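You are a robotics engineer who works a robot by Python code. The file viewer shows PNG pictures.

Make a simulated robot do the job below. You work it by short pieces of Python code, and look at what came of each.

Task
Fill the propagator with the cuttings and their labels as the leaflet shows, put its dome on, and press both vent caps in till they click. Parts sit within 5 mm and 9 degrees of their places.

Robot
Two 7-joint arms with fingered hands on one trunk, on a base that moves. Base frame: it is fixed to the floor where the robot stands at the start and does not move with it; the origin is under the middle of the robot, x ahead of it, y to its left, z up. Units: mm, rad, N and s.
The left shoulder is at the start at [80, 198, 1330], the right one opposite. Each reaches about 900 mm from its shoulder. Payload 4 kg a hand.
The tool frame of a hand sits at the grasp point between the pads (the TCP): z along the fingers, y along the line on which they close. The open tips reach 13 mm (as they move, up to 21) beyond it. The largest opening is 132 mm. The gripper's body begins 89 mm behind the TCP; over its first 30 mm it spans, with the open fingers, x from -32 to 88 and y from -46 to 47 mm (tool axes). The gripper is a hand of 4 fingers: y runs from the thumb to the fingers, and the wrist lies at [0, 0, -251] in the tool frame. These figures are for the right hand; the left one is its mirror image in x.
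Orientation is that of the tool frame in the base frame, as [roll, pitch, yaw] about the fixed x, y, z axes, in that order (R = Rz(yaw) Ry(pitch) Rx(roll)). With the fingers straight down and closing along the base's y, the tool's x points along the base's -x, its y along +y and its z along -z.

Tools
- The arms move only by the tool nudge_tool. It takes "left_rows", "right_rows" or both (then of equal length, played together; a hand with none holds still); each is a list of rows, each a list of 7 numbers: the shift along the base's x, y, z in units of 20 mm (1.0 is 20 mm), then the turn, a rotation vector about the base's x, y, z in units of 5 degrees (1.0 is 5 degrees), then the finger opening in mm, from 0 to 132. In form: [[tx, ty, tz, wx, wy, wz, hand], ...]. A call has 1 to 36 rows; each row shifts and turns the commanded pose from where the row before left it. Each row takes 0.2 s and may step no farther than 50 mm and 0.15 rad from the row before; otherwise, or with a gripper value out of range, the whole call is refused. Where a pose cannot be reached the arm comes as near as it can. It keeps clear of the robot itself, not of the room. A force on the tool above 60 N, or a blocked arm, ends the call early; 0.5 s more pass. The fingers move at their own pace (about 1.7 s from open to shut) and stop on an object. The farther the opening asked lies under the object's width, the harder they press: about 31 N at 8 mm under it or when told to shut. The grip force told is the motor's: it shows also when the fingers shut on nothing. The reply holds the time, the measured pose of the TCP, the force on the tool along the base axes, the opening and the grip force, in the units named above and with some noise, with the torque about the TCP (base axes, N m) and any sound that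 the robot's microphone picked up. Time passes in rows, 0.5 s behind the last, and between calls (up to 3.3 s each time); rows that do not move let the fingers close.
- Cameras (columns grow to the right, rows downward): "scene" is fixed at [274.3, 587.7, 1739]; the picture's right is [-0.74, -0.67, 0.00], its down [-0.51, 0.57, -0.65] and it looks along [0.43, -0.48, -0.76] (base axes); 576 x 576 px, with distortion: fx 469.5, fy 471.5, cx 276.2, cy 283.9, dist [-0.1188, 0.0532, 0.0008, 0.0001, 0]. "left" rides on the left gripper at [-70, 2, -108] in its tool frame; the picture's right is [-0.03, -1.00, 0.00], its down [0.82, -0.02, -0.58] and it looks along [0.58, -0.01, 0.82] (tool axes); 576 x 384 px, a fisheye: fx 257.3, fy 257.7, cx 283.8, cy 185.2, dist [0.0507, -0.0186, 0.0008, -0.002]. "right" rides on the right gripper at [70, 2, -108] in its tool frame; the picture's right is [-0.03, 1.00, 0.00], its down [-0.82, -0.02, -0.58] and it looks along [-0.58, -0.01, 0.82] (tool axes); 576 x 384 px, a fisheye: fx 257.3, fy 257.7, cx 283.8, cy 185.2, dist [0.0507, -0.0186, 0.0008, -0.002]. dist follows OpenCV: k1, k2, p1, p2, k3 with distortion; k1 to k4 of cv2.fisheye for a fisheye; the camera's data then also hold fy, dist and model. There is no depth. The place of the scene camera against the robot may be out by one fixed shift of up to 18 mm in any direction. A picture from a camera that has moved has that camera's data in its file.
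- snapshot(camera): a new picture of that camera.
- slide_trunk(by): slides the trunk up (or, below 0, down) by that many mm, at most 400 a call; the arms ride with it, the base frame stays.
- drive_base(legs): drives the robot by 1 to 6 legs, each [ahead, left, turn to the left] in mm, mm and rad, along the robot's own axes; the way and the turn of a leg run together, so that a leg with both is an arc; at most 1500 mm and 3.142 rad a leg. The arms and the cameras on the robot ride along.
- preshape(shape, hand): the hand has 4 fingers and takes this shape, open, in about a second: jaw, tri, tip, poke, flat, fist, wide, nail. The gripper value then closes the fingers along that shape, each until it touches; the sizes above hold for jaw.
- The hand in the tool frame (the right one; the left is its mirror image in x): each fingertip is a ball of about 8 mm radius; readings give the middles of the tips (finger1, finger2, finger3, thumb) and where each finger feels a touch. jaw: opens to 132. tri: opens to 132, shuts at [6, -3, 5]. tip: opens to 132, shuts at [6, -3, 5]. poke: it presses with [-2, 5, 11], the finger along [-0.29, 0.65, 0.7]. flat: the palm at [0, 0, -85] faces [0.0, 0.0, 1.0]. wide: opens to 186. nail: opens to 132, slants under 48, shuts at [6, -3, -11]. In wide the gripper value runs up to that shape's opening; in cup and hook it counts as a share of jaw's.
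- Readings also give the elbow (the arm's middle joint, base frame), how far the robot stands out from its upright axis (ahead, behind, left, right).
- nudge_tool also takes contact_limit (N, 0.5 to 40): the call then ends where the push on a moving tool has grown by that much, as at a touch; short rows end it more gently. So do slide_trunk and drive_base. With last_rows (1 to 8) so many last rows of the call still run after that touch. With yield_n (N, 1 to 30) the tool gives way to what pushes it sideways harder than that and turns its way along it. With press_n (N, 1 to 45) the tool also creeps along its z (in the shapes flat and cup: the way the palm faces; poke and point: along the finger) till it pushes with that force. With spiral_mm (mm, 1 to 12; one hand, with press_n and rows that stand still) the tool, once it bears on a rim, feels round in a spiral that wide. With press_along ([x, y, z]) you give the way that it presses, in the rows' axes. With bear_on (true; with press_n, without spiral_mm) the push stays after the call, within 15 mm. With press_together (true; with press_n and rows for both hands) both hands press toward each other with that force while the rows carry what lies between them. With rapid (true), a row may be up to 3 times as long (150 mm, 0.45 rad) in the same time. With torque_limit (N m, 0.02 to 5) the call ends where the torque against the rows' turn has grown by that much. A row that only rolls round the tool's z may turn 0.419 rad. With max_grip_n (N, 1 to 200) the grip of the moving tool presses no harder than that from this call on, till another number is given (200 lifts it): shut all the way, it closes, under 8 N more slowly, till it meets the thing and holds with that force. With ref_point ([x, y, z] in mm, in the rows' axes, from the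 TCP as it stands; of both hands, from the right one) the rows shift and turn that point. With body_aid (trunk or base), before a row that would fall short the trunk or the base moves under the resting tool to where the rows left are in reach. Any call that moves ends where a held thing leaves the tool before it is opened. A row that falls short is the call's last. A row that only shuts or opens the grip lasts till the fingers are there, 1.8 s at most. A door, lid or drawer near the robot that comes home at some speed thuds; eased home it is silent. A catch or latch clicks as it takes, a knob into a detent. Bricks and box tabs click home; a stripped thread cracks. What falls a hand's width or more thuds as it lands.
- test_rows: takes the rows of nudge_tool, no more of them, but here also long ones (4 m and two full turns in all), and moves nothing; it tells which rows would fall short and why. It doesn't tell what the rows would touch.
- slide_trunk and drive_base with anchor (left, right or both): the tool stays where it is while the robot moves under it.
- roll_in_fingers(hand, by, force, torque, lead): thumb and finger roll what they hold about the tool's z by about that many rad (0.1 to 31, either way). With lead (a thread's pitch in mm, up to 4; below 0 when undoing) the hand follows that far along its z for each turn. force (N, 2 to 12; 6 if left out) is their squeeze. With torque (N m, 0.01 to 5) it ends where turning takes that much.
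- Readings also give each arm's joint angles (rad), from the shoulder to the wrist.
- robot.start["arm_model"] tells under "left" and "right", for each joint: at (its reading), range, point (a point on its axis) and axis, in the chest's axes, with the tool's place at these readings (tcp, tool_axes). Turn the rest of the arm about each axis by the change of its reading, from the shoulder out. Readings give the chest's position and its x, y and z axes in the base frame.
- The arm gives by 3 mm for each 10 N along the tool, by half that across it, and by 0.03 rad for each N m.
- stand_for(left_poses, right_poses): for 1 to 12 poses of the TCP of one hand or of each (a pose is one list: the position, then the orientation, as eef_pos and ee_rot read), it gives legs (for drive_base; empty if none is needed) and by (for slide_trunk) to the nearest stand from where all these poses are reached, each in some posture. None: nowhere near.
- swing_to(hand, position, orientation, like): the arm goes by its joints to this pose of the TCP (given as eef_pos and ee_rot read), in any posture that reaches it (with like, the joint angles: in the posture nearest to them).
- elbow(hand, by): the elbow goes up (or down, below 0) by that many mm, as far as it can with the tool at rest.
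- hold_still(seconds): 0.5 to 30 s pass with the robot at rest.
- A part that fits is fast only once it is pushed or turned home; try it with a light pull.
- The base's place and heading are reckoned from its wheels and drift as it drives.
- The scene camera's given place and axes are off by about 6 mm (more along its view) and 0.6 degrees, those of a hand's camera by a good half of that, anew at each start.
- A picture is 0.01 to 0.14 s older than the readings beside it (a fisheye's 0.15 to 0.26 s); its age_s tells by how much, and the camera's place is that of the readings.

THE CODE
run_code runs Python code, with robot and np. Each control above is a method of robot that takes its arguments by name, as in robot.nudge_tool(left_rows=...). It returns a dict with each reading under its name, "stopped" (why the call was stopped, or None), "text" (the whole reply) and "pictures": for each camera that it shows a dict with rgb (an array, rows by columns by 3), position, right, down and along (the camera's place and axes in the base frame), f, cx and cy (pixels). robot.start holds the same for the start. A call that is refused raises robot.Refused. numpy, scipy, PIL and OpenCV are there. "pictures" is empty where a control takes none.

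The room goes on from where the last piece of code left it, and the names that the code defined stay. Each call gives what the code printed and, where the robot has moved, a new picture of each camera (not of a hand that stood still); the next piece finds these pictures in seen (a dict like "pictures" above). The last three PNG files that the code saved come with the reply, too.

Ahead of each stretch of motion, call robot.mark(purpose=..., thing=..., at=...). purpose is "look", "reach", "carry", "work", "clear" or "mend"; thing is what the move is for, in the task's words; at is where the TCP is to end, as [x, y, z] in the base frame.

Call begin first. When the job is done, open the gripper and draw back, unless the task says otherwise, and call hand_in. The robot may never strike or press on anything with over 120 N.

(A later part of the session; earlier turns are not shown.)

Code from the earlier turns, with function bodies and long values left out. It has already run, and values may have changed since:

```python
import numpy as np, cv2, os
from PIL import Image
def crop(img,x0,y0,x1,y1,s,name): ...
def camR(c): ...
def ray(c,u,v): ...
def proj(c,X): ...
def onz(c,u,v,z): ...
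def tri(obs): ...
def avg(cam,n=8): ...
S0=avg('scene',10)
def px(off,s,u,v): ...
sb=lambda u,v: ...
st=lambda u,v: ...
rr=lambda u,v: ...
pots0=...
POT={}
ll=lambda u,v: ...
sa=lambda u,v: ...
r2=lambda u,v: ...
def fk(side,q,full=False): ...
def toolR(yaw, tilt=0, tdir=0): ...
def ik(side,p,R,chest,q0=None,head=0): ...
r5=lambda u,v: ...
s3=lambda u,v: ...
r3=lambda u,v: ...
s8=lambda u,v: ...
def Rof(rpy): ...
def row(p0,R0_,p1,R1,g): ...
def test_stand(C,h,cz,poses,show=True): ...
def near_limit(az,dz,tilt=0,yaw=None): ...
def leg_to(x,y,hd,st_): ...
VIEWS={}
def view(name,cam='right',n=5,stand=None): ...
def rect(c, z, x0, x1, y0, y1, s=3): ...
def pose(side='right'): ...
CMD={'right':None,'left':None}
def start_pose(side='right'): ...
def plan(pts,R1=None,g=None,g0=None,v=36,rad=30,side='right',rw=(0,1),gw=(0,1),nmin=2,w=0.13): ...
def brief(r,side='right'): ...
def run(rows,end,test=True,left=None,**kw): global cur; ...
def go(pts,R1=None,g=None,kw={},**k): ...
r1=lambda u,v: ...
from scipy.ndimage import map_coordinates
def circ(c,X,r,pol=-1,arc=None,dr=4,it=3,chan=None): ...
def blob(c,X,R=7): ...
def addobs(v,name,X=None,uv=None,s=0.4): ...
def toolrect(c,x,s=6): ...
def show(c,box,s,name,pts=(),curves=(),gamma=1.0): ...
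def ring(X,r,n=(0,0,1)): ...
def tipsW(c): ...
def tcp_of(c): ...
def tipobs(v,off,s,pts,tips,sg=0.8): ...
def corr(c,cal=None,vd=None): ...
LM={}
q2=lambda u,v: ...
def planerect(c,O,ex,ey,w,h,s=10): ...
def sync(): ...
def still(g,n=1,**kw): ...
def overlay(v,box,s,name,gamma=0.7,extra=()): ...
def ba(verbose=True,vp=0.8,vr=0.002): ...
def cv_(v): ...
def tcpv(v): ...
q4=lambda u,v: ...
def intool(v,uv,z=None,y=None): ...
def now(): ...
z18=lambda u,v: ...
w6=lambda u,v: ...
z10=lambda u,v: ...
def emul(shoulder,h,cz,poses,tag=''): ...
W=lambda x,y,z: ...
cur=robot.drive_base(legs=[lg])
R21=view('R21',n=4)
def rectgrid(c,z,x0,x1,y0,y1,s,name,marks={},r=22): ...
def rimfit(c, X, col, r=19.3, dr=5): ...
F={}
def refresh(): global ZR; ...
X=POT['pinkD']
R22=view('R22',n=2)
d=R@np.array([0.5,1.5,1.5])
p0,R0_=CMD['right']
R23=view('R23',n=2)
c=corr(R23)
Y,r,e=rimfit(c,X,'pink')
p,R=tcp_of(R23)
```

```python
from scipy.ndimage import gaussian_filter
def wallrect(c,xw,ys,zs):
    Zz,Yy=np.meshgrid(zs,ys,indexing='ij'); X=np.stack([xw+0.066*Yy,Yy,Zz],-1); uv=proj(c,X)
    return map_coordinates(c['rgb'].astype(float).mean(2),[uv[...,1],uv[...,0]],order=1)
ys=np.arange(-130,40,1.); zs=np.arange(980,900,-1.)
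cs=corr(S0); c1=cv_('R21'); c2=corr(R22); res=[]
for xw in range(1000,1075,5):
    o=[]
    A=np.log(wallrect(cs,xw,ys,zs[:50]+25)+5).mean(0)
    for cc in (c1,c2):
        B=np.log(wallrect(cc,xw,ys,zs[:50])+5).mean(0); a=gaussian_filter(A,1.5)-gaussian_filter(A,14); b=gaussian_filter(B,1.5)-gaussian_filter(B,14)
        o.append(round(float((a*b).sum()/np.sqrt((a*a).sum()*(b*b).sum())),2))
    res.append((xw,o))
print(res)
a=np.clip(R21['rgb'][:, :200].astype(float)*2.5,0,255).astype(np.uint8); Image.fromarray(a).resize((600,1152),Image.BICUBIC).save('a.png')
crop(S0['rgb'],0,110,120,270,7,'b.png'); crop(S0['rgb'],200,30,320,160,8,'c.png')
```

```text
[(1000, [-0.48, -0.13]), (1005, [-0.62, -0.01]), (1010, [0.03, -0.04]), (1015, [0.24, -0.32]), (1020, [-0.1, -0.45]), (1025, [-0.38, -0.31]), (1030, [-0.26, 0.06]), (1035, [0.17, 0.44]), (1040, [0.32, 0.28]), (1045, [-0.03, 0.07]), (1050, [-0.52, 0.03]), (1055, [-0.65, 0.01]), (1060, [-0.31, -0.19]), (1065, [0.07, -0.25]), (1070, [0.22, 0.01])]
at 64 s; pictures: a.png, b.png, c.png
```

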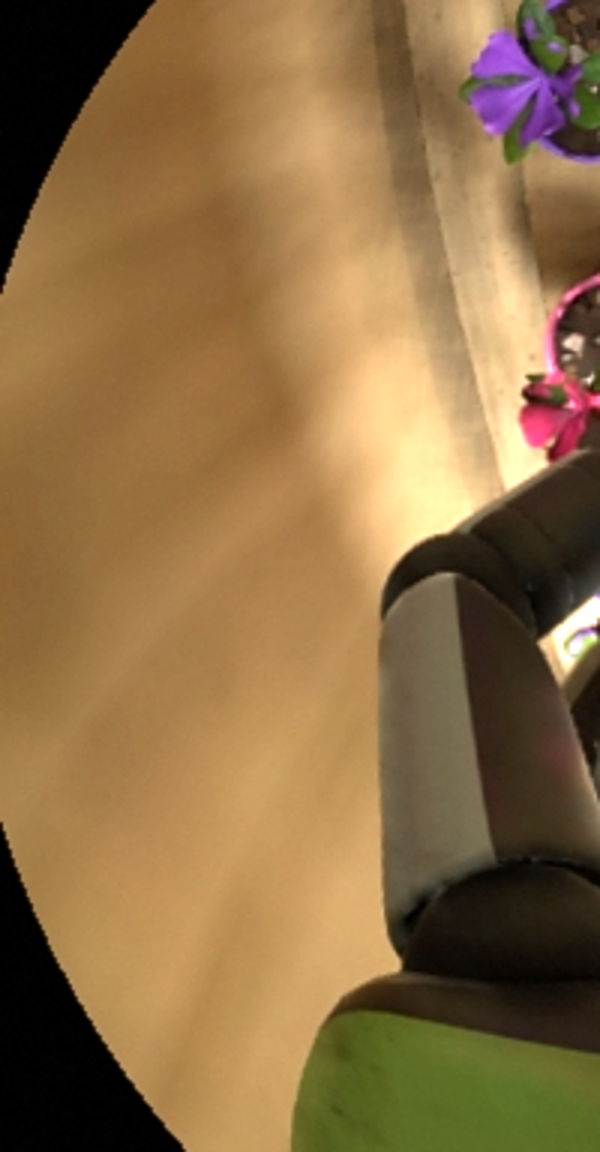

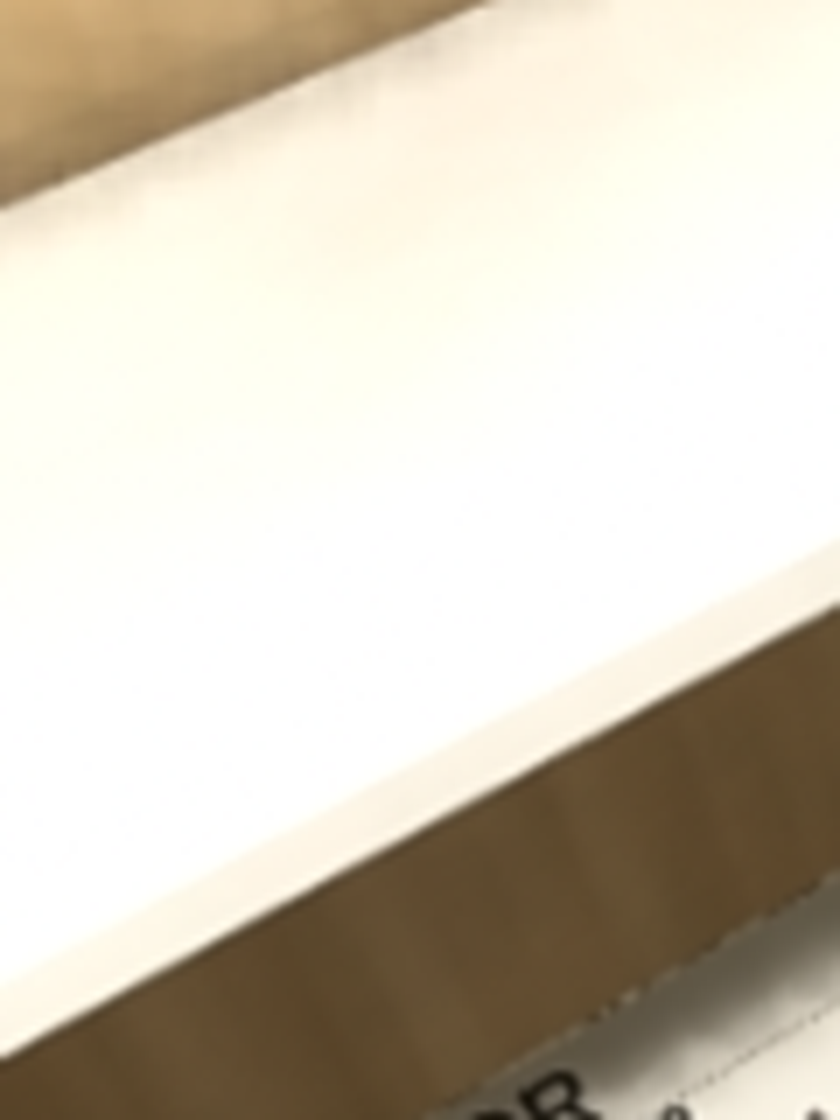

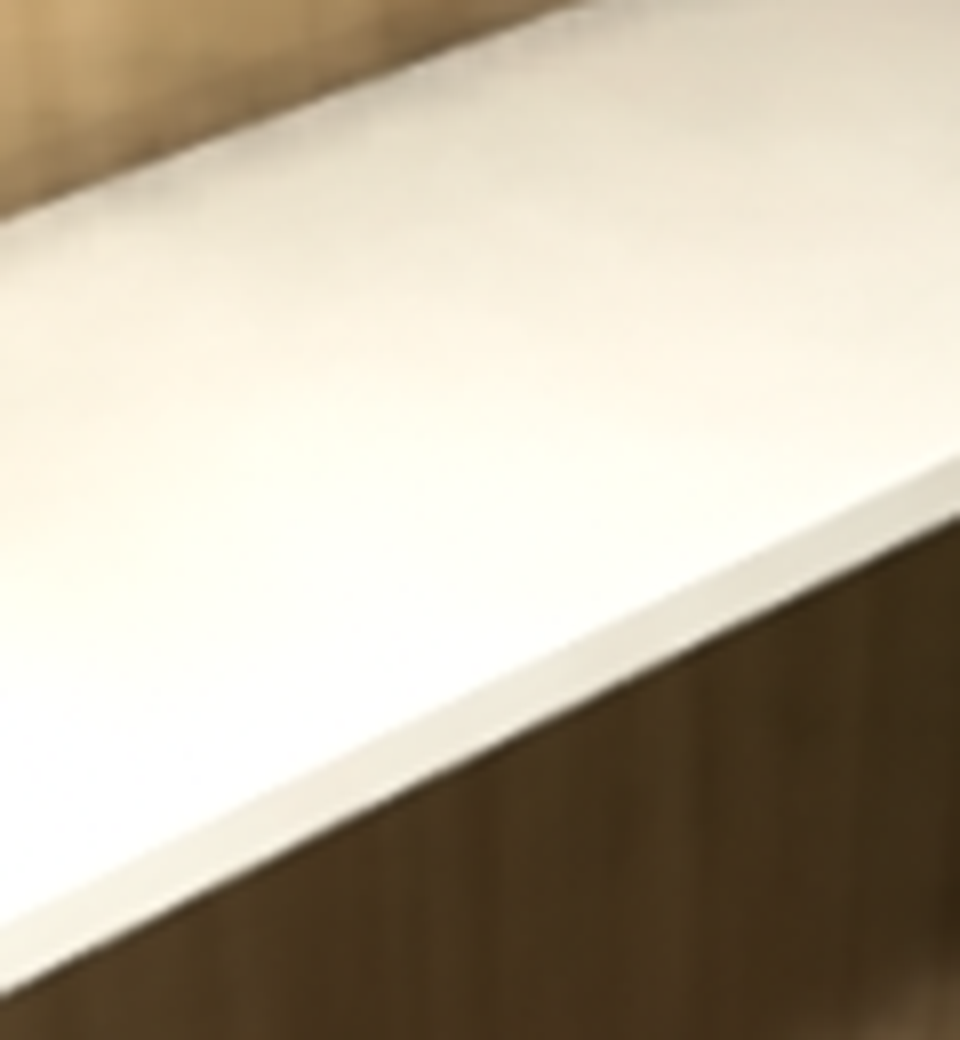

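```python
def onwall(c,uv,xw):
    d=ray(c,*uv); o=c['position']; t=(xw+0.066*o[1]-o[0])/(d[0]-0.066*d[1]); return o+t*d
for xw in (1017,1037):
    b=[onwall(cs,px((0,110),7,0,208),xw),onwall(cs,px((0,110),7,495,0),xw),onwall(cs,px((200,30),8,0,220),xw),onwall(cs,px((200,30),8,590,0),xw)]; zt=np.mean([x[2] for x in b])
    f=[onz(cs,*px((200,30),8,0,925),zt),onz(cs,*px((200,30),8,960,455),zt),onz(cs,*px((0,110),7,0,988),zt)]; xf=np.mean([x[0]-0.066*x[1] for x in f])
    print(xw,b,'front',f,xf,'under',[onwall(cs,uv,xf) for uv in (px((200,30),8,0,995),px((200,30),8,960,515),px((0,110),7,0,1058))])
```

```text
1017 [array([1043.9,  407.6, 1332.5]), array([1035.6,  281.6, 1331.6]), array([1017.1,    2. , 1331.7]), array([1003.8, -199.3, 1330.7])] front [array([ 783.4,  206.5, 1331.6]), array([ 765.1,  -62. , 1331.6]), array([ 803.6,  522.9, 1331.6])] 769.3290003171219 under [array([ 783.1,  208.9, 1317.2]), array([ 765.1,  -63.7, 1316.4]), array([ 804.3,  529.1, 1317.9])]
1037 [array([1063.6,  403.1, 1321.9]), array([1055.1,  273.8, 1321. ]), array([1036.1,  -13.1, 1321.1]), array([1022.5, -219.6, 1320.1])] front [array([ 796.3,  196.8, 1321. ]), array([ 777.5,  -78.7, 1321. ]), array([ 817.1,  521.3, 1321. ])] 782.8934433367967 under [array([ 796. ,  199.3, 1306.2]), array([ 777.6,  -80.4, 1305.4]), array([ 817.7,  527.8, 1307. ])]
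at 64 s; pictures: none, as the robot has not moved
```

```python
p,R=now(); Hh=LM['h00']
robot.mark(purpose='carry',thing='pink cutting',at=[float(Hh[0]),float(Hh[1]),885])
go([[p[0],p[1],982],[Hh[0]+3,Hh[1]-12,975],[Hh[0],Hh[1],920]],toolR(91.5),10,v=38,rad=[18,30],rw=(0.2,0.8))
R24=view('R24',n=3); c=corr(R24); p,R=tcp_of(R24)
Y,r,e=rimfit(c,p+R@[0,0,-5.5],'pink'); print('rim in tool',(Y-p)@R,r,e)
for n in ('h01','h10','h11','h20'):
    X,r,e=circ(c,LM[n],21.3); print(n,X-LM[n],round(r,1),round(e,2))
overlay('R24',(120,0,480,300),3,'a.png')
```

```text
t 68.3 stop: None pos [714.7, 345.6, 919.5] rot [-3.136, 0.001, -1.55] F [-0.3, 0.0, 0.8] T [0.05, 0.0, 0.03] gap 24.3 grip 7.6
  tips [[17.8, 17.7, 4.0], [-18.3, 18.6, 4.7], [-18.2, -19.4, 4.5], [19.5, -17.0, 3.4]] q [-0.45, 0.735, 0.4, 0.689, 2.3, 2.295, -0.021] chest [172.9, 64.1, 1292.2]
  > right_touch: [[14.0, 14.4, 3.7], [-15.5, 14.6, 4.2], [-14.8, -15.1, 3.5], [14.1, -13.9, 4.2]]
  > right joints allow a turn about the tool's z of: [2.967, -3.142]
rim in tool [-0.6 -0.7 -5.5] 18.880975568619554 0.20137019234068454
h01 [-4.   2.6  0. ] 19.3 0.37
h10 [2.  2.2 0. ] 21.8 0.54
h11 [-0.   2.1  0. ] 18.3 0.55
h20 [-0.9  0.7  0. ] 23.2 0.88
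at 68 s; pictures: scene, right, a.png
```

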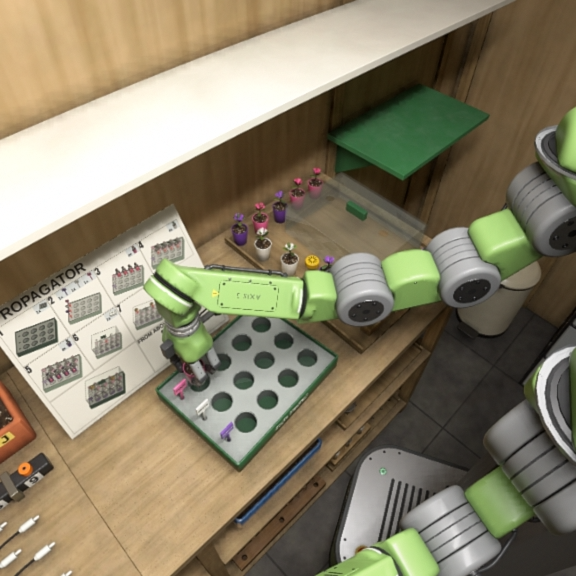

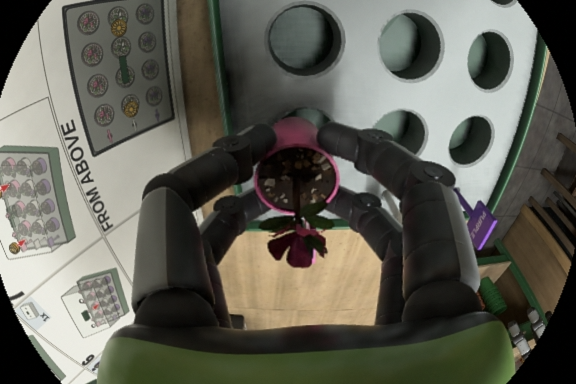

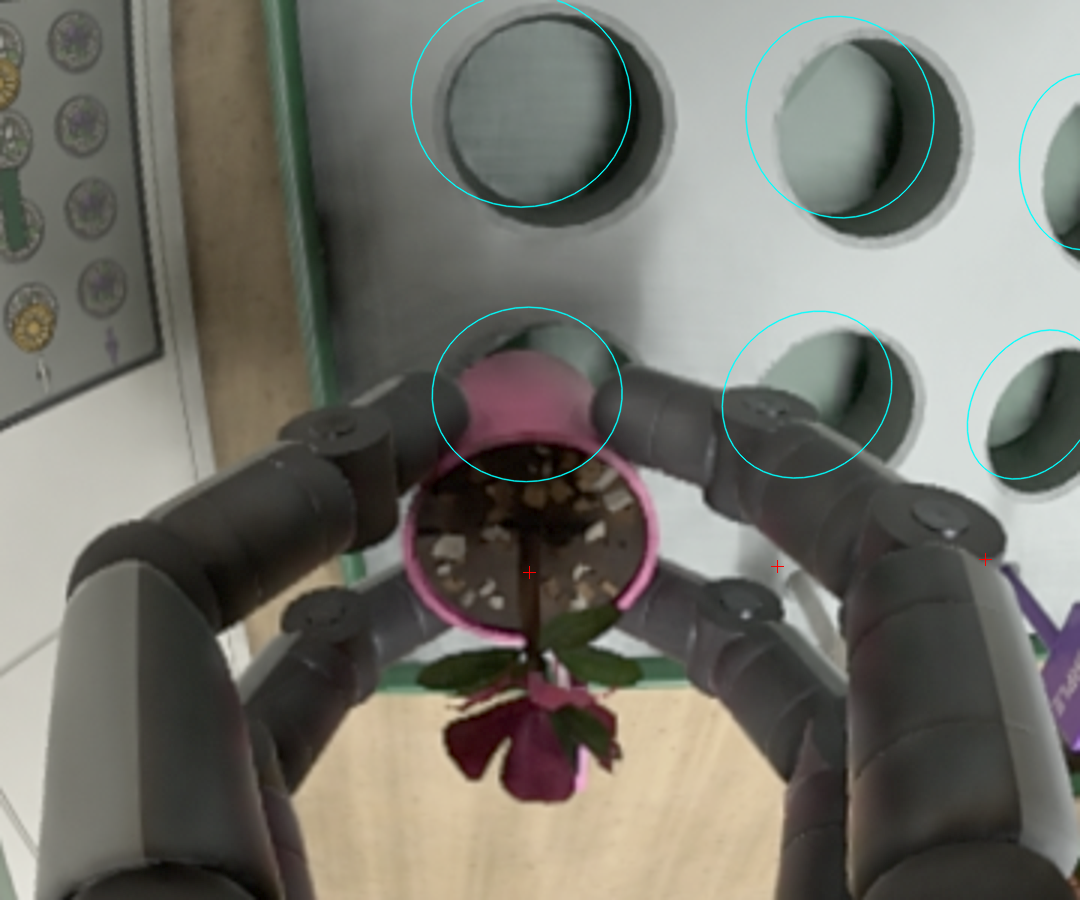

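```python
for n,arc in (('h01',None),('h11',None),('h21',None),('h20',None)):
    X,r,e=circ(c,LM[n]+[-6.5,4,0],21.6,arc=arc,dr=3); print(n,X-LM[n],round(r,1),round(e,2))
    if e<0.35: addobs('R24',n,uv=proj(c,X),s=0.3)
ba(); refresh()
```

```text
h01 [-6.6  4.   0. ] 21.6 0.09
h11 [-7.4  3.6  0. ] 21.5 0.1
h21 [-8.   3.3  0. ] 21.5 0.1
h20 [-7.9  4.2  0. ] 21.5 0.1
R0 rms 0.18 [ 0.   0.  -0.4 -0.9  0.3  0.2] []
R1 rms 0.44 [ 0.7 -1.  -0.1 -0.6 -0.4 -2.8] [('trayNR', [0.1, -2.3])]
R10 rms 0.18 [ 1.  -0.5 -0.1 -0.4 -1.1  0.7] []
R12 rms 0.11 [ 0.5  1.1  0.4  1.  -0.  -1.6] []
R15 rms 0.05 [ 0.1 -0.2  0.  -0.  -0.2 -0.4] []
R17 rms 0.06 [-0.3  0.6 -0.7  0.7  0.4 -0.7] []
R2 rms 0.26 [-0.3  0.3  0.3 -0.5  0.9  1. ] []
R20 rms 0.04 [ 0.4 -0.   0.4  0.5 -0.4  0.8] []
R21 rms 0.14 [-1.2  1.1  0.8  1.8  1.8  0.5] []
R24 rms 0.08 [ 1.2 -1.1 -1.1 -1.  -1.6  0.7] []
R3 rms 0.26 [-1.7 -0.4  0.  -0.7  1.6  0.1] []
R7 rms 0.15 [-0.7  0.1  0.3 -0.1  0.3  0.1] []
S0 rms 0.25  []
cal [ 1.9 -5.1 -1.4  3.4  4.   7.2 -7.   0.9 -1.5  1.6 -1.9  3.3  3.1 11.3  9.2  0.6  0.4 -0.6] 
 sd [3.3 3.  3.  3.1 3.2 2.3 0.3 0.3 0.6 1.6 1.6 1.5 1.9 2.  3.5 1.  1.  2.2]
{'blkA': [549.8, 1.4, 871.6], 'capF': [758.3, -75.2, 867.1], 'capN': [564.7, -97.2, 866.8], 'h00': [707.4, 348.9, 870.2], 'h01': [709.5, 284.9, 870.1], 'h02': [711.4, 221.1, 870.3], 'h03': [713.1, 157.5, 870.4], 'h10': [641.4, 347.0, 870.2], 'h11': [643.4, 283.0, 870.4], 'h12': [645.2, 219.3, 870.3], 'h13': [647.2, 155.5, 870.4], 'h20': [575.4, 345.0, 870.2], 'h21': [577.4, 281.1, 870.4], 'h22': [579.4, 217.2, 870.2], 'h23': [581.3, 153.4, 870.2], 'l0': [705.8, 396.8, 870.5], 'l1': [640.1, 394.9, 870.5], 'l2': [574.0, 392.9, 870.3], 'lbK': [530.0, -71.8, 871.7], 'lbP': [534.3, -11.9, 871.7], 'lbW': [524.8, -129.8, 872.2], 'lbWt': [525.0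, -149.3, 930.4], 'pinkC': [942.2, -78.2, 894.2], 'pinkD': [871.9, -74.9, 894.4], 'purpA': [934.3, -147.7, 894.2], 'purpC': [690.3, -49.8, 893.8], 'purpD': [535.1, -227.8, 894.2], 'trayNR': [532.3, 110.5, 881.6], 'whiteA': [873.2, -10.8, 894.3], 'whiteB': [786.4, -19.6, 894.4], 'whiteC': [599.5, -26.1, 894.5], 'whiteD': [518.3, -296.2, 894.3]}
at 68 s; pictures: none, as the robot has not moved
```

```python
p,R=tcpv('R24'); CMD['right']=(p,R); Hh=LM['h00']; print(p,Hh)
t=Hh-toolR(91.5)@[-0.3,-0.5,0]
go([[t[0],t[1],908],[t[0],t[1],880]],toolR(91.5),10,v=8,rad=4,kw=dict(contact_limit=3))
R25=view('R25',n=2); overlay('R25',(120,0,480,300),3,'a.png')
```

```text
[714.6 346.2 919. ] [707.4 348.9 870.2]
t 70.8 stop: stopped in row 8 (right hand): the force on the tool changed by as much as was asked; the commanded pose now lies on the row's line, as far along as the tool got pos [705.4, 348.1, 886.7] rot [-3.136, 0.001, -1.55] F [0.8, -0.2, 0.6] T [0.02, 0.01, 0.01] gap 24.0 grip 8.4
  tips [[17.9, 16.9, 4.7], [-18.4, 19.0, 3.9], [-18.1, -18.6, 4.1], [17.8, -16.4, 3.1]] q [-0.461, 0.719, 0.339, 0.714, 2.36, 2.203, 0.049] chest [173.0, 64.3, 1292.1]
  > right_touch: [[14.3, 13.2, 4.1], [-14.8, 14.9, 3.5], [-15.2, -15.3, 3.6], [14.4, -14.0, 4.5]]
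  > right joints allow a turn about the tool's z of: [2.967, -3.142]
  > stopped in row 8 (right hand): the force on the tool changed by as much as was asked; the commanded pose now lies on the row's line, as far along as the tool got
at 71 s; pictures: scene, right, a.png
```

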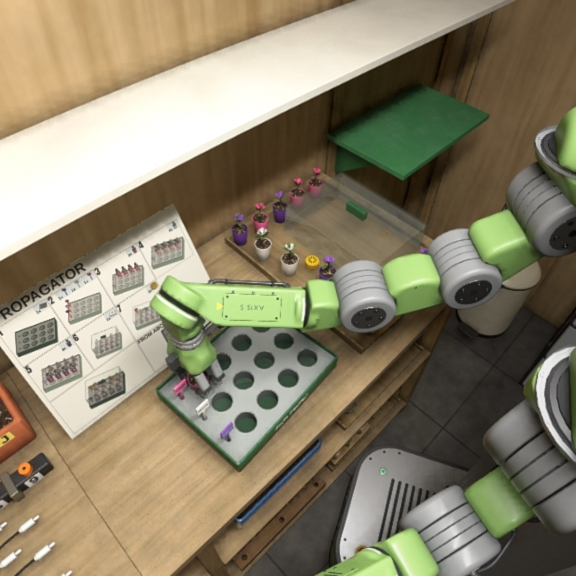

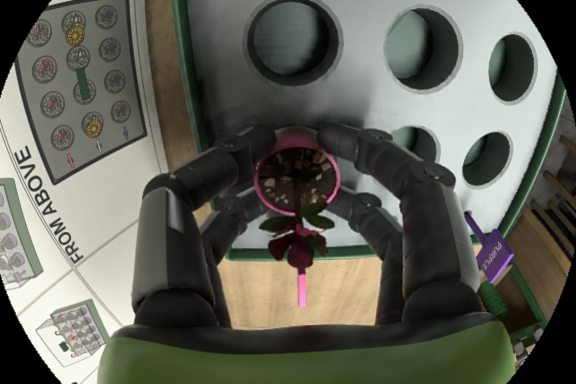

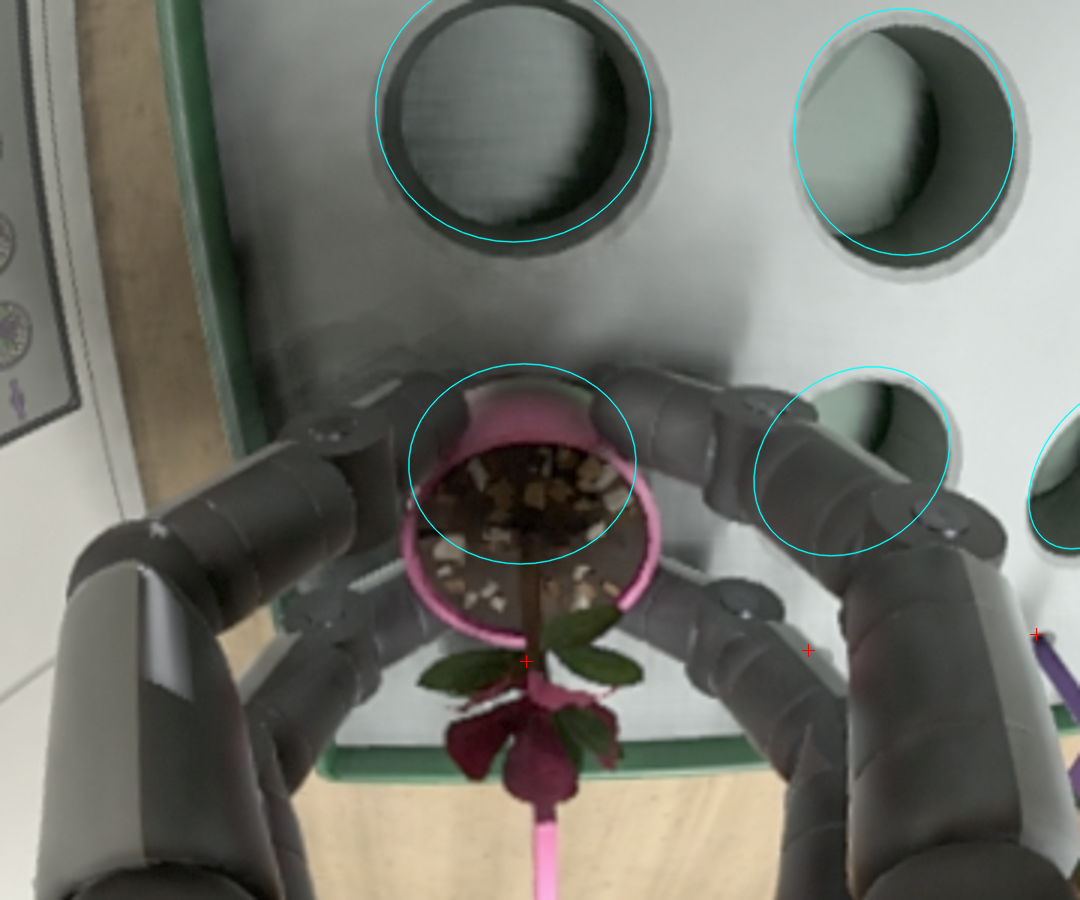

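```python
def mk(pur,th,at): robot.mark(purpose=pur,thing=th,at=[round(float(a),1) for a in at])
CN={'pink':'pink cutting','whit':'white cutting','purp':'purple cutting'}
def grasp_tcp(X,Rt,depth=5.3): return np.array([X[0],X[1],ZR-depth])-5*Rt[:,2]
def release_and_hover(last,k,Rt,via=(),hz=962,g=42,up=968,v=40,rad=None,gopen=40):
    p,R=now(); mk('clear',last,[p[0],p[1],up]); still(gopen,1)
    global RL
    RL=view('RL',n=1)
    t=grasp_tcp(POT[k],Rt); mk('reach',CN[k[:4]],t)
    pts=[[p[0],p[1],up],*via,[t[0]-6,t[1]+8,up+2],[t[0],t[1],hz]]
    go(pts,Rt,g,v=v,rad=rad or [14]+[70]*len(via)+[10],rw=(0.2,0.85),gw=(0.2,0.6))
    return look_pot(k)
NV=[30]
def look_pot(k):
    NV[0]+=1; v='R%d'%NV[0]; V=view(v,n=3); c=corr(V); X=POT[k].copy(); X[2]=ZR
    X,r,e=rimfit(c,X,k,dr=7); print(v,k,'seen',X,'off',X-POT[k],'r %.1f e %.2f'%(r,e))
    show(c,(120,0,480,300),3,'a.png',[X],[ring(X,21)],0.7)
    return v,X,r,e
v,X,r,e=release_and_hover('pink cutting','pinkC',toolR(-7,7,-7))
show(corr(RL),(150,60,440,290),3,'b.png',gamma=0.7)
```

```text
t 72.2 stop: None pos [706.1, 348.9, 887.7] rot [3.139, -0.007, -1.548] F [0.9, 0.0, 1.5] T [0.01, -0.02, 0.02] gap 42.0 grip 0.1
  tips [[17.9, 28.2, 5.1], [-18.6, 32.2, 5.3], [-17.9, -31.9, 5.1], [18.9, -28.3, 5.1]] q [-0.461, 0.731, 0.332, 0.7, 2.358, 2.206, 0.047] chest [172.6, 64.0, 1292.2]
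  > right_mean force: [-0.09, 0.09, 0.81]
  > right_touch: [[17.7, 26.4, 14.5], [-22.6, 32.9, 14.3], [-22.2, -32.4, 14.2], -]
  > right joints allow a turn about the tool's z of: [2.967, -3.142]
t 78.0 stop: None pos [940.7, -75.4, 963.7] rot [3.137, 0.121, 3.021] F [-0.6, -0.5, 0.2] T [0.0, -0.02, -0.03] gap 41.1 grip 0.0
  tips [[17.9, 28.2, 5.1], [-17.4, 29.3, 5.6], [-18.0, -28.4, 5.1], [19.0, -28.9, 5.5]] q [0.365, 0.853, 0.227, 0.867, 2.286, 2.304, 0.869] chest [173.8, 63.2, 1293.1]
  > right joints allow a turn about the tool's z of: [2.094, -4.014]
R31 pinkC seen [941.3 -75.7 894.3] off [-0.9  2.6  0. ] r 19.1 e 0.13
at 78 s; pictures: scene, right, a.png, b.png
```

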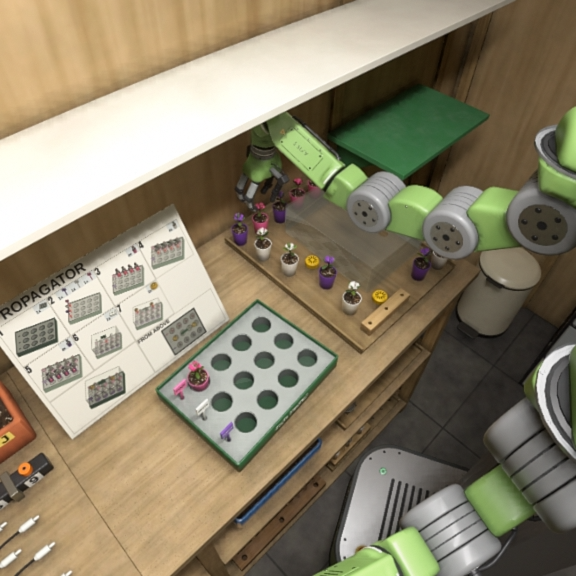

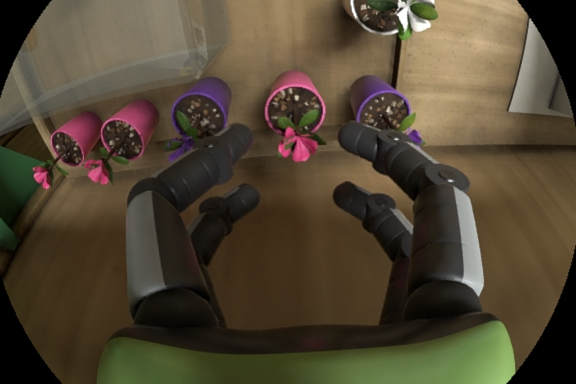

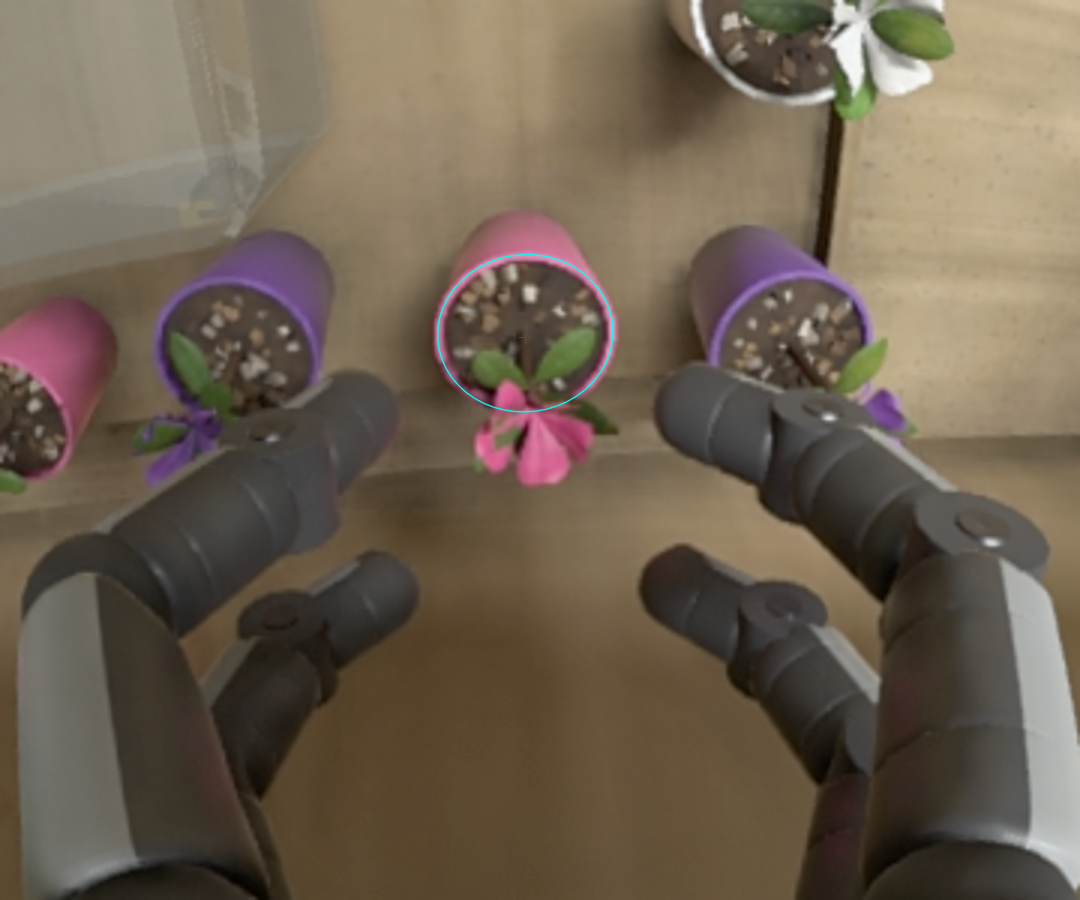

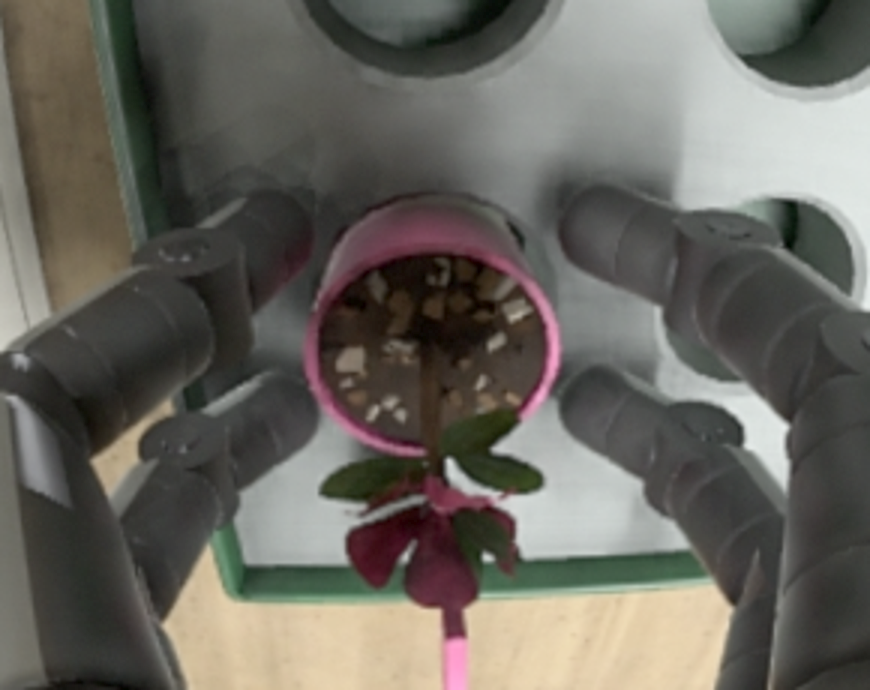

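```python
c=corr(VIEWS[v]); F={}
for k in ('pinkA','pinkB','purpA','pinkC','purpB'):
    X_,r_,e_=rimfit(c,POT[k]+[-1,2.5,0],k,dr=6); F[k]=X_; print(k,X_-POT[k],round(r_,1),round(e_,2))
    addobs(v,k,uv=proj(c,X_),s=0.4 if k!='purpB' else 0.8)
rectgrid(c,ZR,860,1000,-340,40,3.5,'a.png',F,21)
ba(); refresh(); print(ZR)
```

```text
pinkA [ 2.  -2.5  0. ] 18.3 0.4
pinkB [-2.3  2.8  0. ] 18.6 0.2
purpA [-1.   1.1  0. ] 19.1 0.18
pinkC [-0.9  2.6  0. ] 19.1 0.14
purpB [0.9 1.1 0. ] 19.4 0.09
R0 rms 0.17 [ 0.   0.  -0.3 -0.7  0.2  0.2] []
R1 rms 0.45 [ 0.6 -1.  -0.1 -0.6 -0.3 -2.8] [('trayNR', [0.1, -2.3])]
R10 rms 0.18 [ 1.  -0.4 -0.1 -0.4 -1.1  0.7] []
R12 rms 0.11 [ 0.4  1.   0.5  0.9  0.1 -1.6] []
R15 rms 0.05 [ 0.2 -0.2  0.   0.  -0.2 -0.4] []
R17 rms 0.06 [-0.3  0.5 -0.7  0.6  0.4 -0.7] []
R2 rms 0.26 [-0.3  0.4  0.4 -0.5  0.8  1. ] []
R20 rms 0.04 [ 0.3 -0.1  0.4  0.4 -0.3  0.8] []
R21 rms 0.17 [-1.9  1.8  1.   2.3  1.4  0.9] []
R24 rms 0.08 [ 0.9 -0.6 -1.  -0.7 -1.5  0.5] []
R3 rms 0.26 [-1.6 -0.4  0.1 -0.8  1.4  0.2] []
R31 rms 0.20 [ 0.4 -0.7 -0.5 -0.1 -0.2 -0.2] []
R7 rms 0.15 [-0.7  0.   0.3 -0.2  0.4  0. ] []
S0 rms 0.27  []
cal [ 1.6 -3.9 -2.2  2.8  3.7  7.2 -6.9  1.  -1.3  1.6 -2.2  3.   2.9 12.2  9.4  0.4  1.  -0.5] 
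 sd [3.2 2.8 2.9 2.9 3.1 2.  0.3 0.3 0.5 1.6 1.6 1.4 1.7 1.9 3.4 0.9 0.9 2. ]
{'blkA': [549.7, 2.2, 871.6], 'capF': [757.9, -74.4, 867.3], 'capN': [564.6, -96.4, 866.9], 'h00': [707.2, 349.6, 870.1], 'h01': [709.2, 285.6, 870.0], 'h02': [711.1, 221.8, 870.2], 'h03': [712.9, 158.2, 870.2], 'h10': [641.2, 347.6, 870.1], 'h11': [643.2, 283.7, 870.2], 'h12': [645.0, 220.0, 870.2], 'h13': [647.0, 156.2, 870.2], 'h20': [575.2, 345.7, 870.1], 'h21': [577.2, 281.8, 870.2], 'h22': [579.2, 217.9, 870.1], 'h23': [581.1, 154.1, 870.1], 'l0': [705.6, 397.4, 870.4], 'l1': [639.9, 395.5, 870.4], 'l2': [573.8, 393.5, 870.2], 'lbK': [529.9, -71.0, 871.7], 'lbP': [534.2, -11.2, 871.7], 'lbW': [524.6, -129.0, 872.2], 'lbWt': [524.9, -148.6, 930.4], 'pinkA': [929.7, -292.5, 894.4], 'pinkB': [936.9, -221.8, 894.4], 'pinkC': [941.6, -76.7, 894.3], 'pinkD': [871.3, -73.9, 894.5], 'purpA': [933.6, -146.8, 894.4], 'purpB': [952.4, -10.0, 894.3], 'purpC': [689.9, -49.0, 894.0], 'purpD': [534.9, -227.0, 894.3], 'trayNR': [532.2, 111.2, 881.5], 'whiteA': [872.6, -9.8, 894.4], 'whiteB': [786.0, -18.8, 894.5], 'whiteC': [599.3, -25.3, 894.6], 'whiteD': [518.2, -295.3, 894.4]}
894.3885500983937
at 78 s; pictures: a.png
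```

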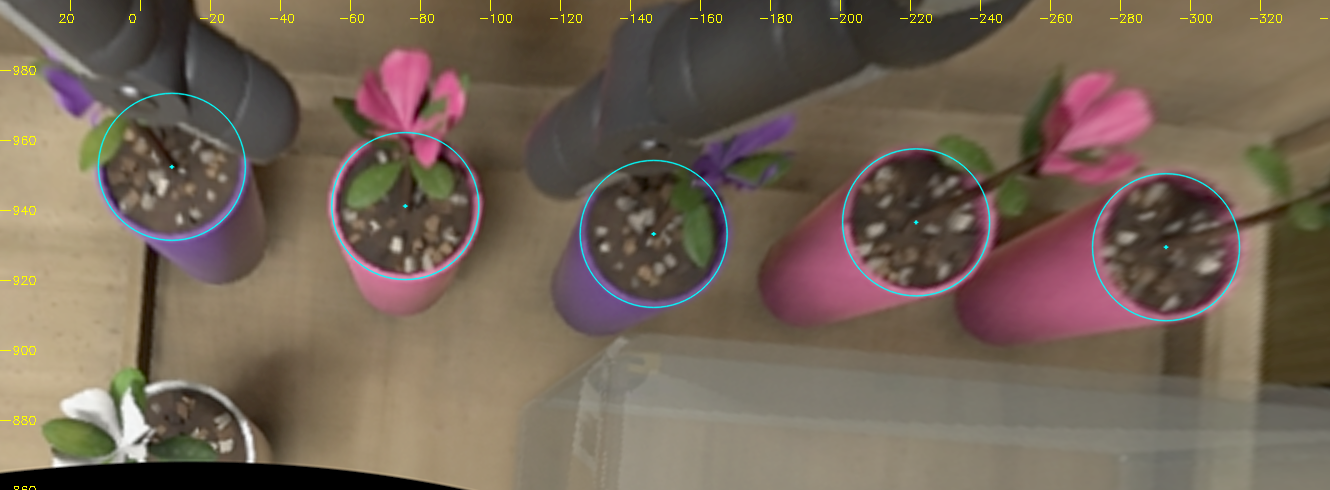

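```python
def touches():
    m=[l for l in cur['text'].split('\n') if l.startswith('right_touch')]
    return 0 if not m else m[0].count('[')-1
def grasp(v,X,Rt,k,depth=4.5,g=42):
    global RG
    CMD['right']=tcp_of(VIEWS[v]); t=grasp_tcp(X,Rt,depth); z0=CMD['right'][0][2]
    rows,end=plan([[t[0],t[1],min(z0-8,950)],t],Rt,g,v=20,rad=6)
    run(rows+[[0,0,0,0,0,0,float(g)],[0,0,0,0,0,0,10.]],(end[0],end[1],10.),max_grip_n=10)
    RG=view('RG',n=2); c=corr(RG); p,R=tcp_of(RG)
    Y,r,e=rimfit(c,p+R@[0,0,-2.5],k); print('touches',touches(),'rim in tool',(Y-p)@R,'r %.1f e %.2f'%(r,e))
    show(c,(150,60,440,290),3,'a.png',[Y],[ring(Y,21.5)],0.7)
    return touches()>=3
RT=toolR(-7,7,-7)
ok=grasp(v,X,RT,'pinkC')
```

```text
t 80.7 stop: None pos [939.9, -74.2, 894.9] rot [-3.14, 0.119, 3.021] F [0.7, 0.9, -0.1] T [0.01, -0.04, 0.04] gap 21.0 grip 10.4
  tips [[18.0, 18.3, 5.2], [-17.9, 19.2, 3.7], [-17.9, -18.4, 5.1], [19.2, -16.6, 5.2]] q [0.356, 0.845, 0.105, 0.848, 2.423, 2.068, 1.025] chest [174.0, 63.2, 1293.1]
  > right_mean force: [-0.23, -0.02, 0.16]
  > right_touch: [[14.4, 13.2, 5.3], [-13.2, 15.3, 4.3], [-15.3, -15.3, 3.8], [14.5, -12.9, 4.9]]
  > right joints allow a turn about the tool's z of: [1.92, -4.189]
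touches 4 rim in tool [-0.8 -0.2 -2.4] r 19.0 e 0.11
at 81 s; pictures: scene, right, a.png
```

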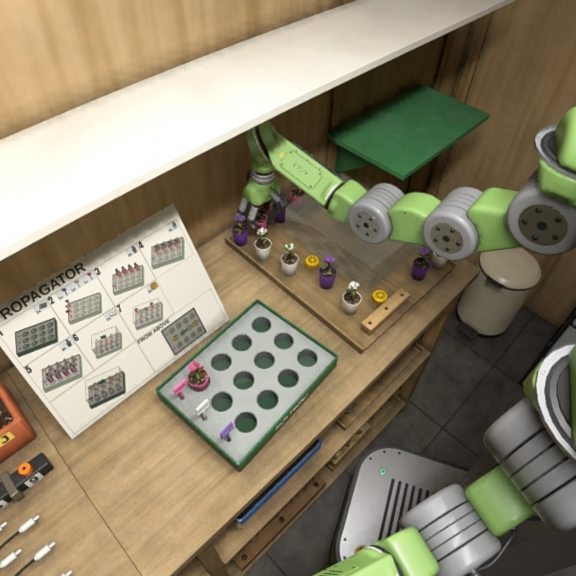

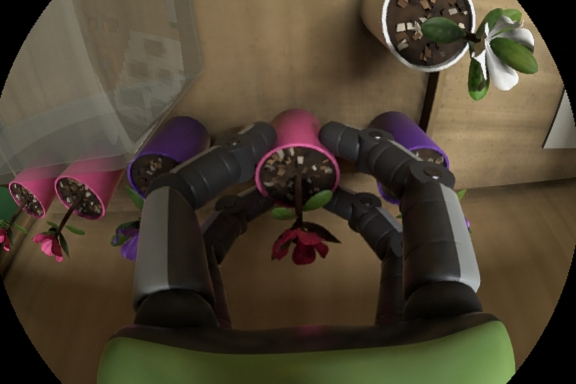

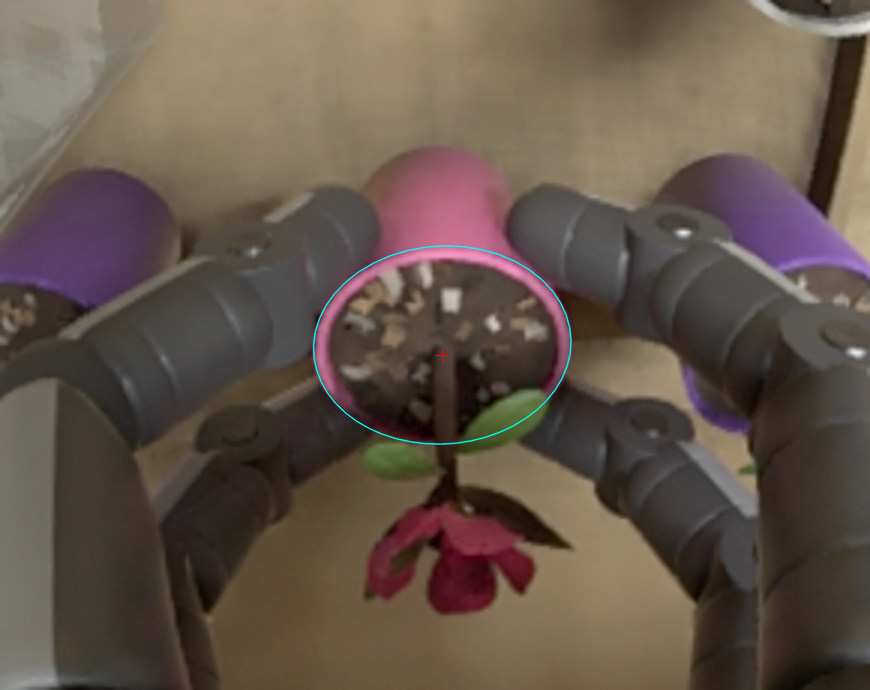

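```python
FILLED={'h00'}
HN=[f'h{i}{j}' for i in range(3) for j in range(4)]
def look_holes(n,name='b.png'):
    NV[0]+=1; v='R%d'%NV[0]; V=view(v,n=3); c=corr(V); g=c['rgb'].astype(float).mean(2)
    cand=[h for h in HN if h not in FILLED and h!=n and np.linalg.norm(LM[h]-LM[n])<150]
    cand=[h for h in cand if (lambda u:20<u[0]<556 and 0<u[1]<300)(proj(c,LM[h]))]
    th=np.linspace(0,2*np.pi,36,endpoint=False); U=np.stack([np.cos(th),np.sin(th),0*th],1); C_=np.array([LM[h] for h in cand]); best=(-1e9,None)
    def smp(P): uv=proj(c,P); return map_coordinates(g,[uv[...,1],uv[...,0]],order=1,mode='nearest')
    for dx in np.arange(-9,9.1,1.5):
        for dy in np.arange(-9,9.1,1.5):
            Q=C_[:,None]+[dx,dy,0]; s=np.clip(smp(Q+23*U)-smp(Q+20*U),-25,25).sum()
            if s>best[0]: best=(s,np.array([dx,dy,0]))
    D=[]
    for h in cand:
        X,r,e=circ(c,LM[h]+best[1],21.4,dr=2.5)
        good=e<0.2 and abs(r-21.4)<0.5 and np.linalg.norm(X-LM[h]-best[1])<2.5
        if good: D.append((X-LM[h],1/(20+np.linalg.norm(LM[h]-LM[n]))**2,h,r))
    d=np.average([x[0] for x in D],0,[x[1] for x in D]) if D else None
    print(v,'coarse',best[1],[(x[2],x[0][:2].round(1).tolist(),round(float(x[3]),1)) for x in D],'->',d)
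    show(c,(120,0,480,300),3,name,[],[ring(LM[h]+(best[1] if d is None else d),21.4) for h in cand+[n]],0.8)
    return v,d
def carry(k,n,Rt,via=(),up=986,over=None,hz=922,rad=None,rw=(0.2,0.8)):
    p,R=now(); Hh=LM[n]; mk('carry',CN[k[:4]],[Hh[0],Hh[1],888]); over=up-6 if over is None else over
    prev=np.array(via[-1] if via else p,float); u=(prev-Hh)[:2]; u=u/np.linalg.norm(u)*6
    go([[p[0],p[1],up],*via,[Hh[0]+u[0],Hh[1]+u[1],over],[Hh[0],Hh[1],hz]],Rt,10,v=40,rad=rad or [14]+[70]*len(via)+[26],rw=rw)
    return look_holes(n)
RT2=toolR(1.7,7,1.7)
vh,dh=carry('pinkC','h01',RT2)
```

```text
t 85.1 stop: None pos [709.2, 282.9, 919.4] rot [-3.14, 0.115, -3.109] F [-0.3, -0.1, 0.7] T [-0.03, 0.01, 0.03] gap 21.8 grip 9.7
  tips [[18.0, 18.3, 5.2], [-17.9, 19.2, 3.7], [-18.1, -18.6, 4.3], [19.0, -16.5, 5.1]] q [-0.412, 0.527, 0.281, 1.262, 1.974, 2.618, 1.223] chest [172.1, 65.7, 1291.8]
  > right_touch: [[14.8, 14.1, 5.5], [-14.6, 15.3, 4.2], [-15.3, -14.2, 3.8], [14.8, -12.8, 5.3]]
  > right joints allow a turn about the tool's z of: [1.745, -4.712]
R32 coarse [ 1.5 -1.5  0. ] [('h02', [0.9, -1.7], 21.3), ('h03', [0.9, -2.1], 21.3), ('h10', [0.8, -1.5], 21.5), ('h11', [0.9, -1.6], 21.3), ('h12', [1.1, -1.8], 21.4), ('h13', [1.0, -2.1], 21.4)] -> [ 0.9 -1.7  0. ]
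at 85 s; pictures: scene, right, b.png
```

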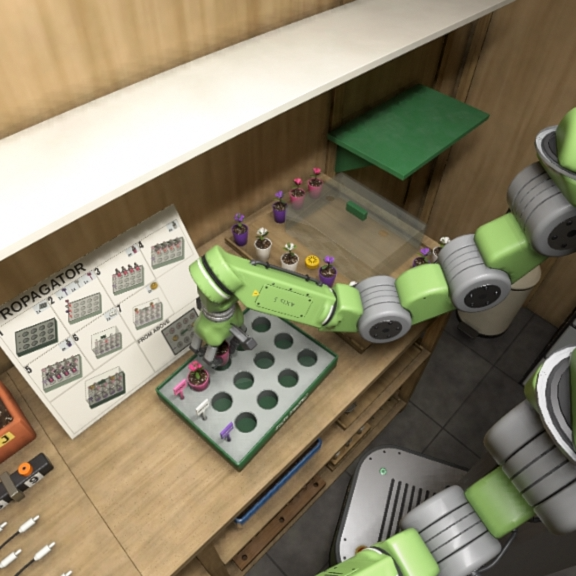

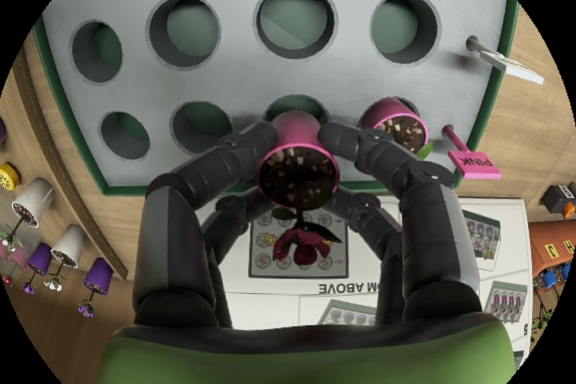

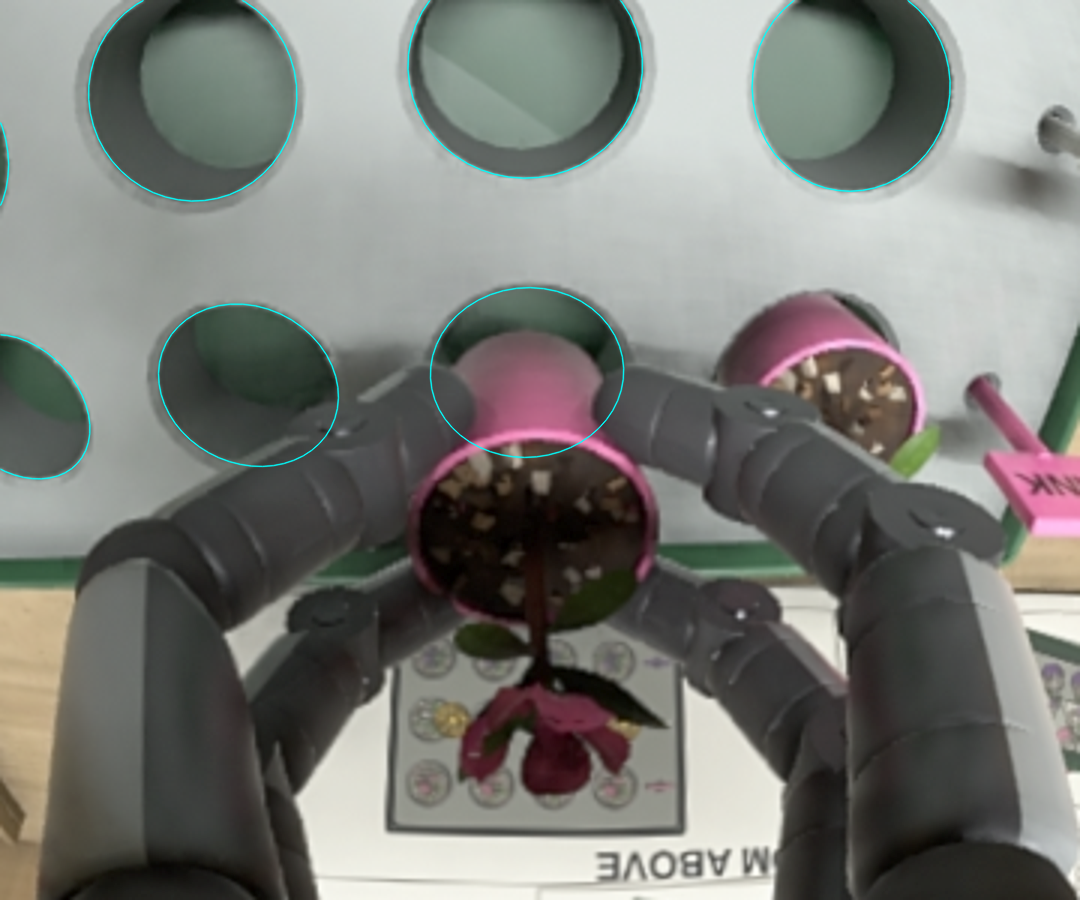

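```python
def lower(v,d,n,Rt,off=(-0.5,0,-2.5)):
    global RP
    CMD['right']=tcp_of(VIEWS[v]); t=LM[n]+d-Rt@np.array(off,float); z0=CMD['right'][0][2]
    go([[t[0],t[1],z0-9],[t[0],t[1],883]],Rt,10,v=8,rad=4,kw=dict(contact_limit=3))
    z=cur['right_eef_pos'][2]; RP=view('RP',n=1); show(corr(RP),(120,0,480,300),3,'c.png',gamma=0.8)
    good=bool(cur['stopped']) and z<893
    if good: FILLED.add(n)
    print('seated' if good else 'CHECK',z); return good
lower(vh,dh,'h01',RT2)
```

```text
t 87.4 stop: stopped in row 7 (right hand): the force on the tool changed by as much as was asked; the commanded pose now lies on the row's line, as far along as the tool got pos [708.7, 285.0, 890.0] rot [-3.141, 0.114, -3.108] F [-0.2, 0.0, 0.3] T [0.01, 0.03, -0.02] gap 21.9 grip 10.5
  tips [[18.0, 18.3, 5.2], [-17.9, 19.2, 3.7], [-18.3, -17.2, 5.5], [18.6, -16.9, 4.9]] q [-0.415, 0.532, 0.194, 1.278, 2.091, 2.475, 1.346] chest [172.3, 65.9, 1291.7]
  > right_touch: [[14.7, 14.2, 4.9], [-14.7, 14.6, 4.2], [-14.4, -14.4, 3.6], [15.1, -13.5, 5.2]]
  > right joints allow a turn about the tool's z of: [1.571, -4.538]
  > stopped in row 7 (right hand): the force on the tool changed by as much as was asked; the commanded pose now lies on the row's line, as far along as the tool got
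seated 890.0
at 87 s; pictures: scene, right, c.png
```

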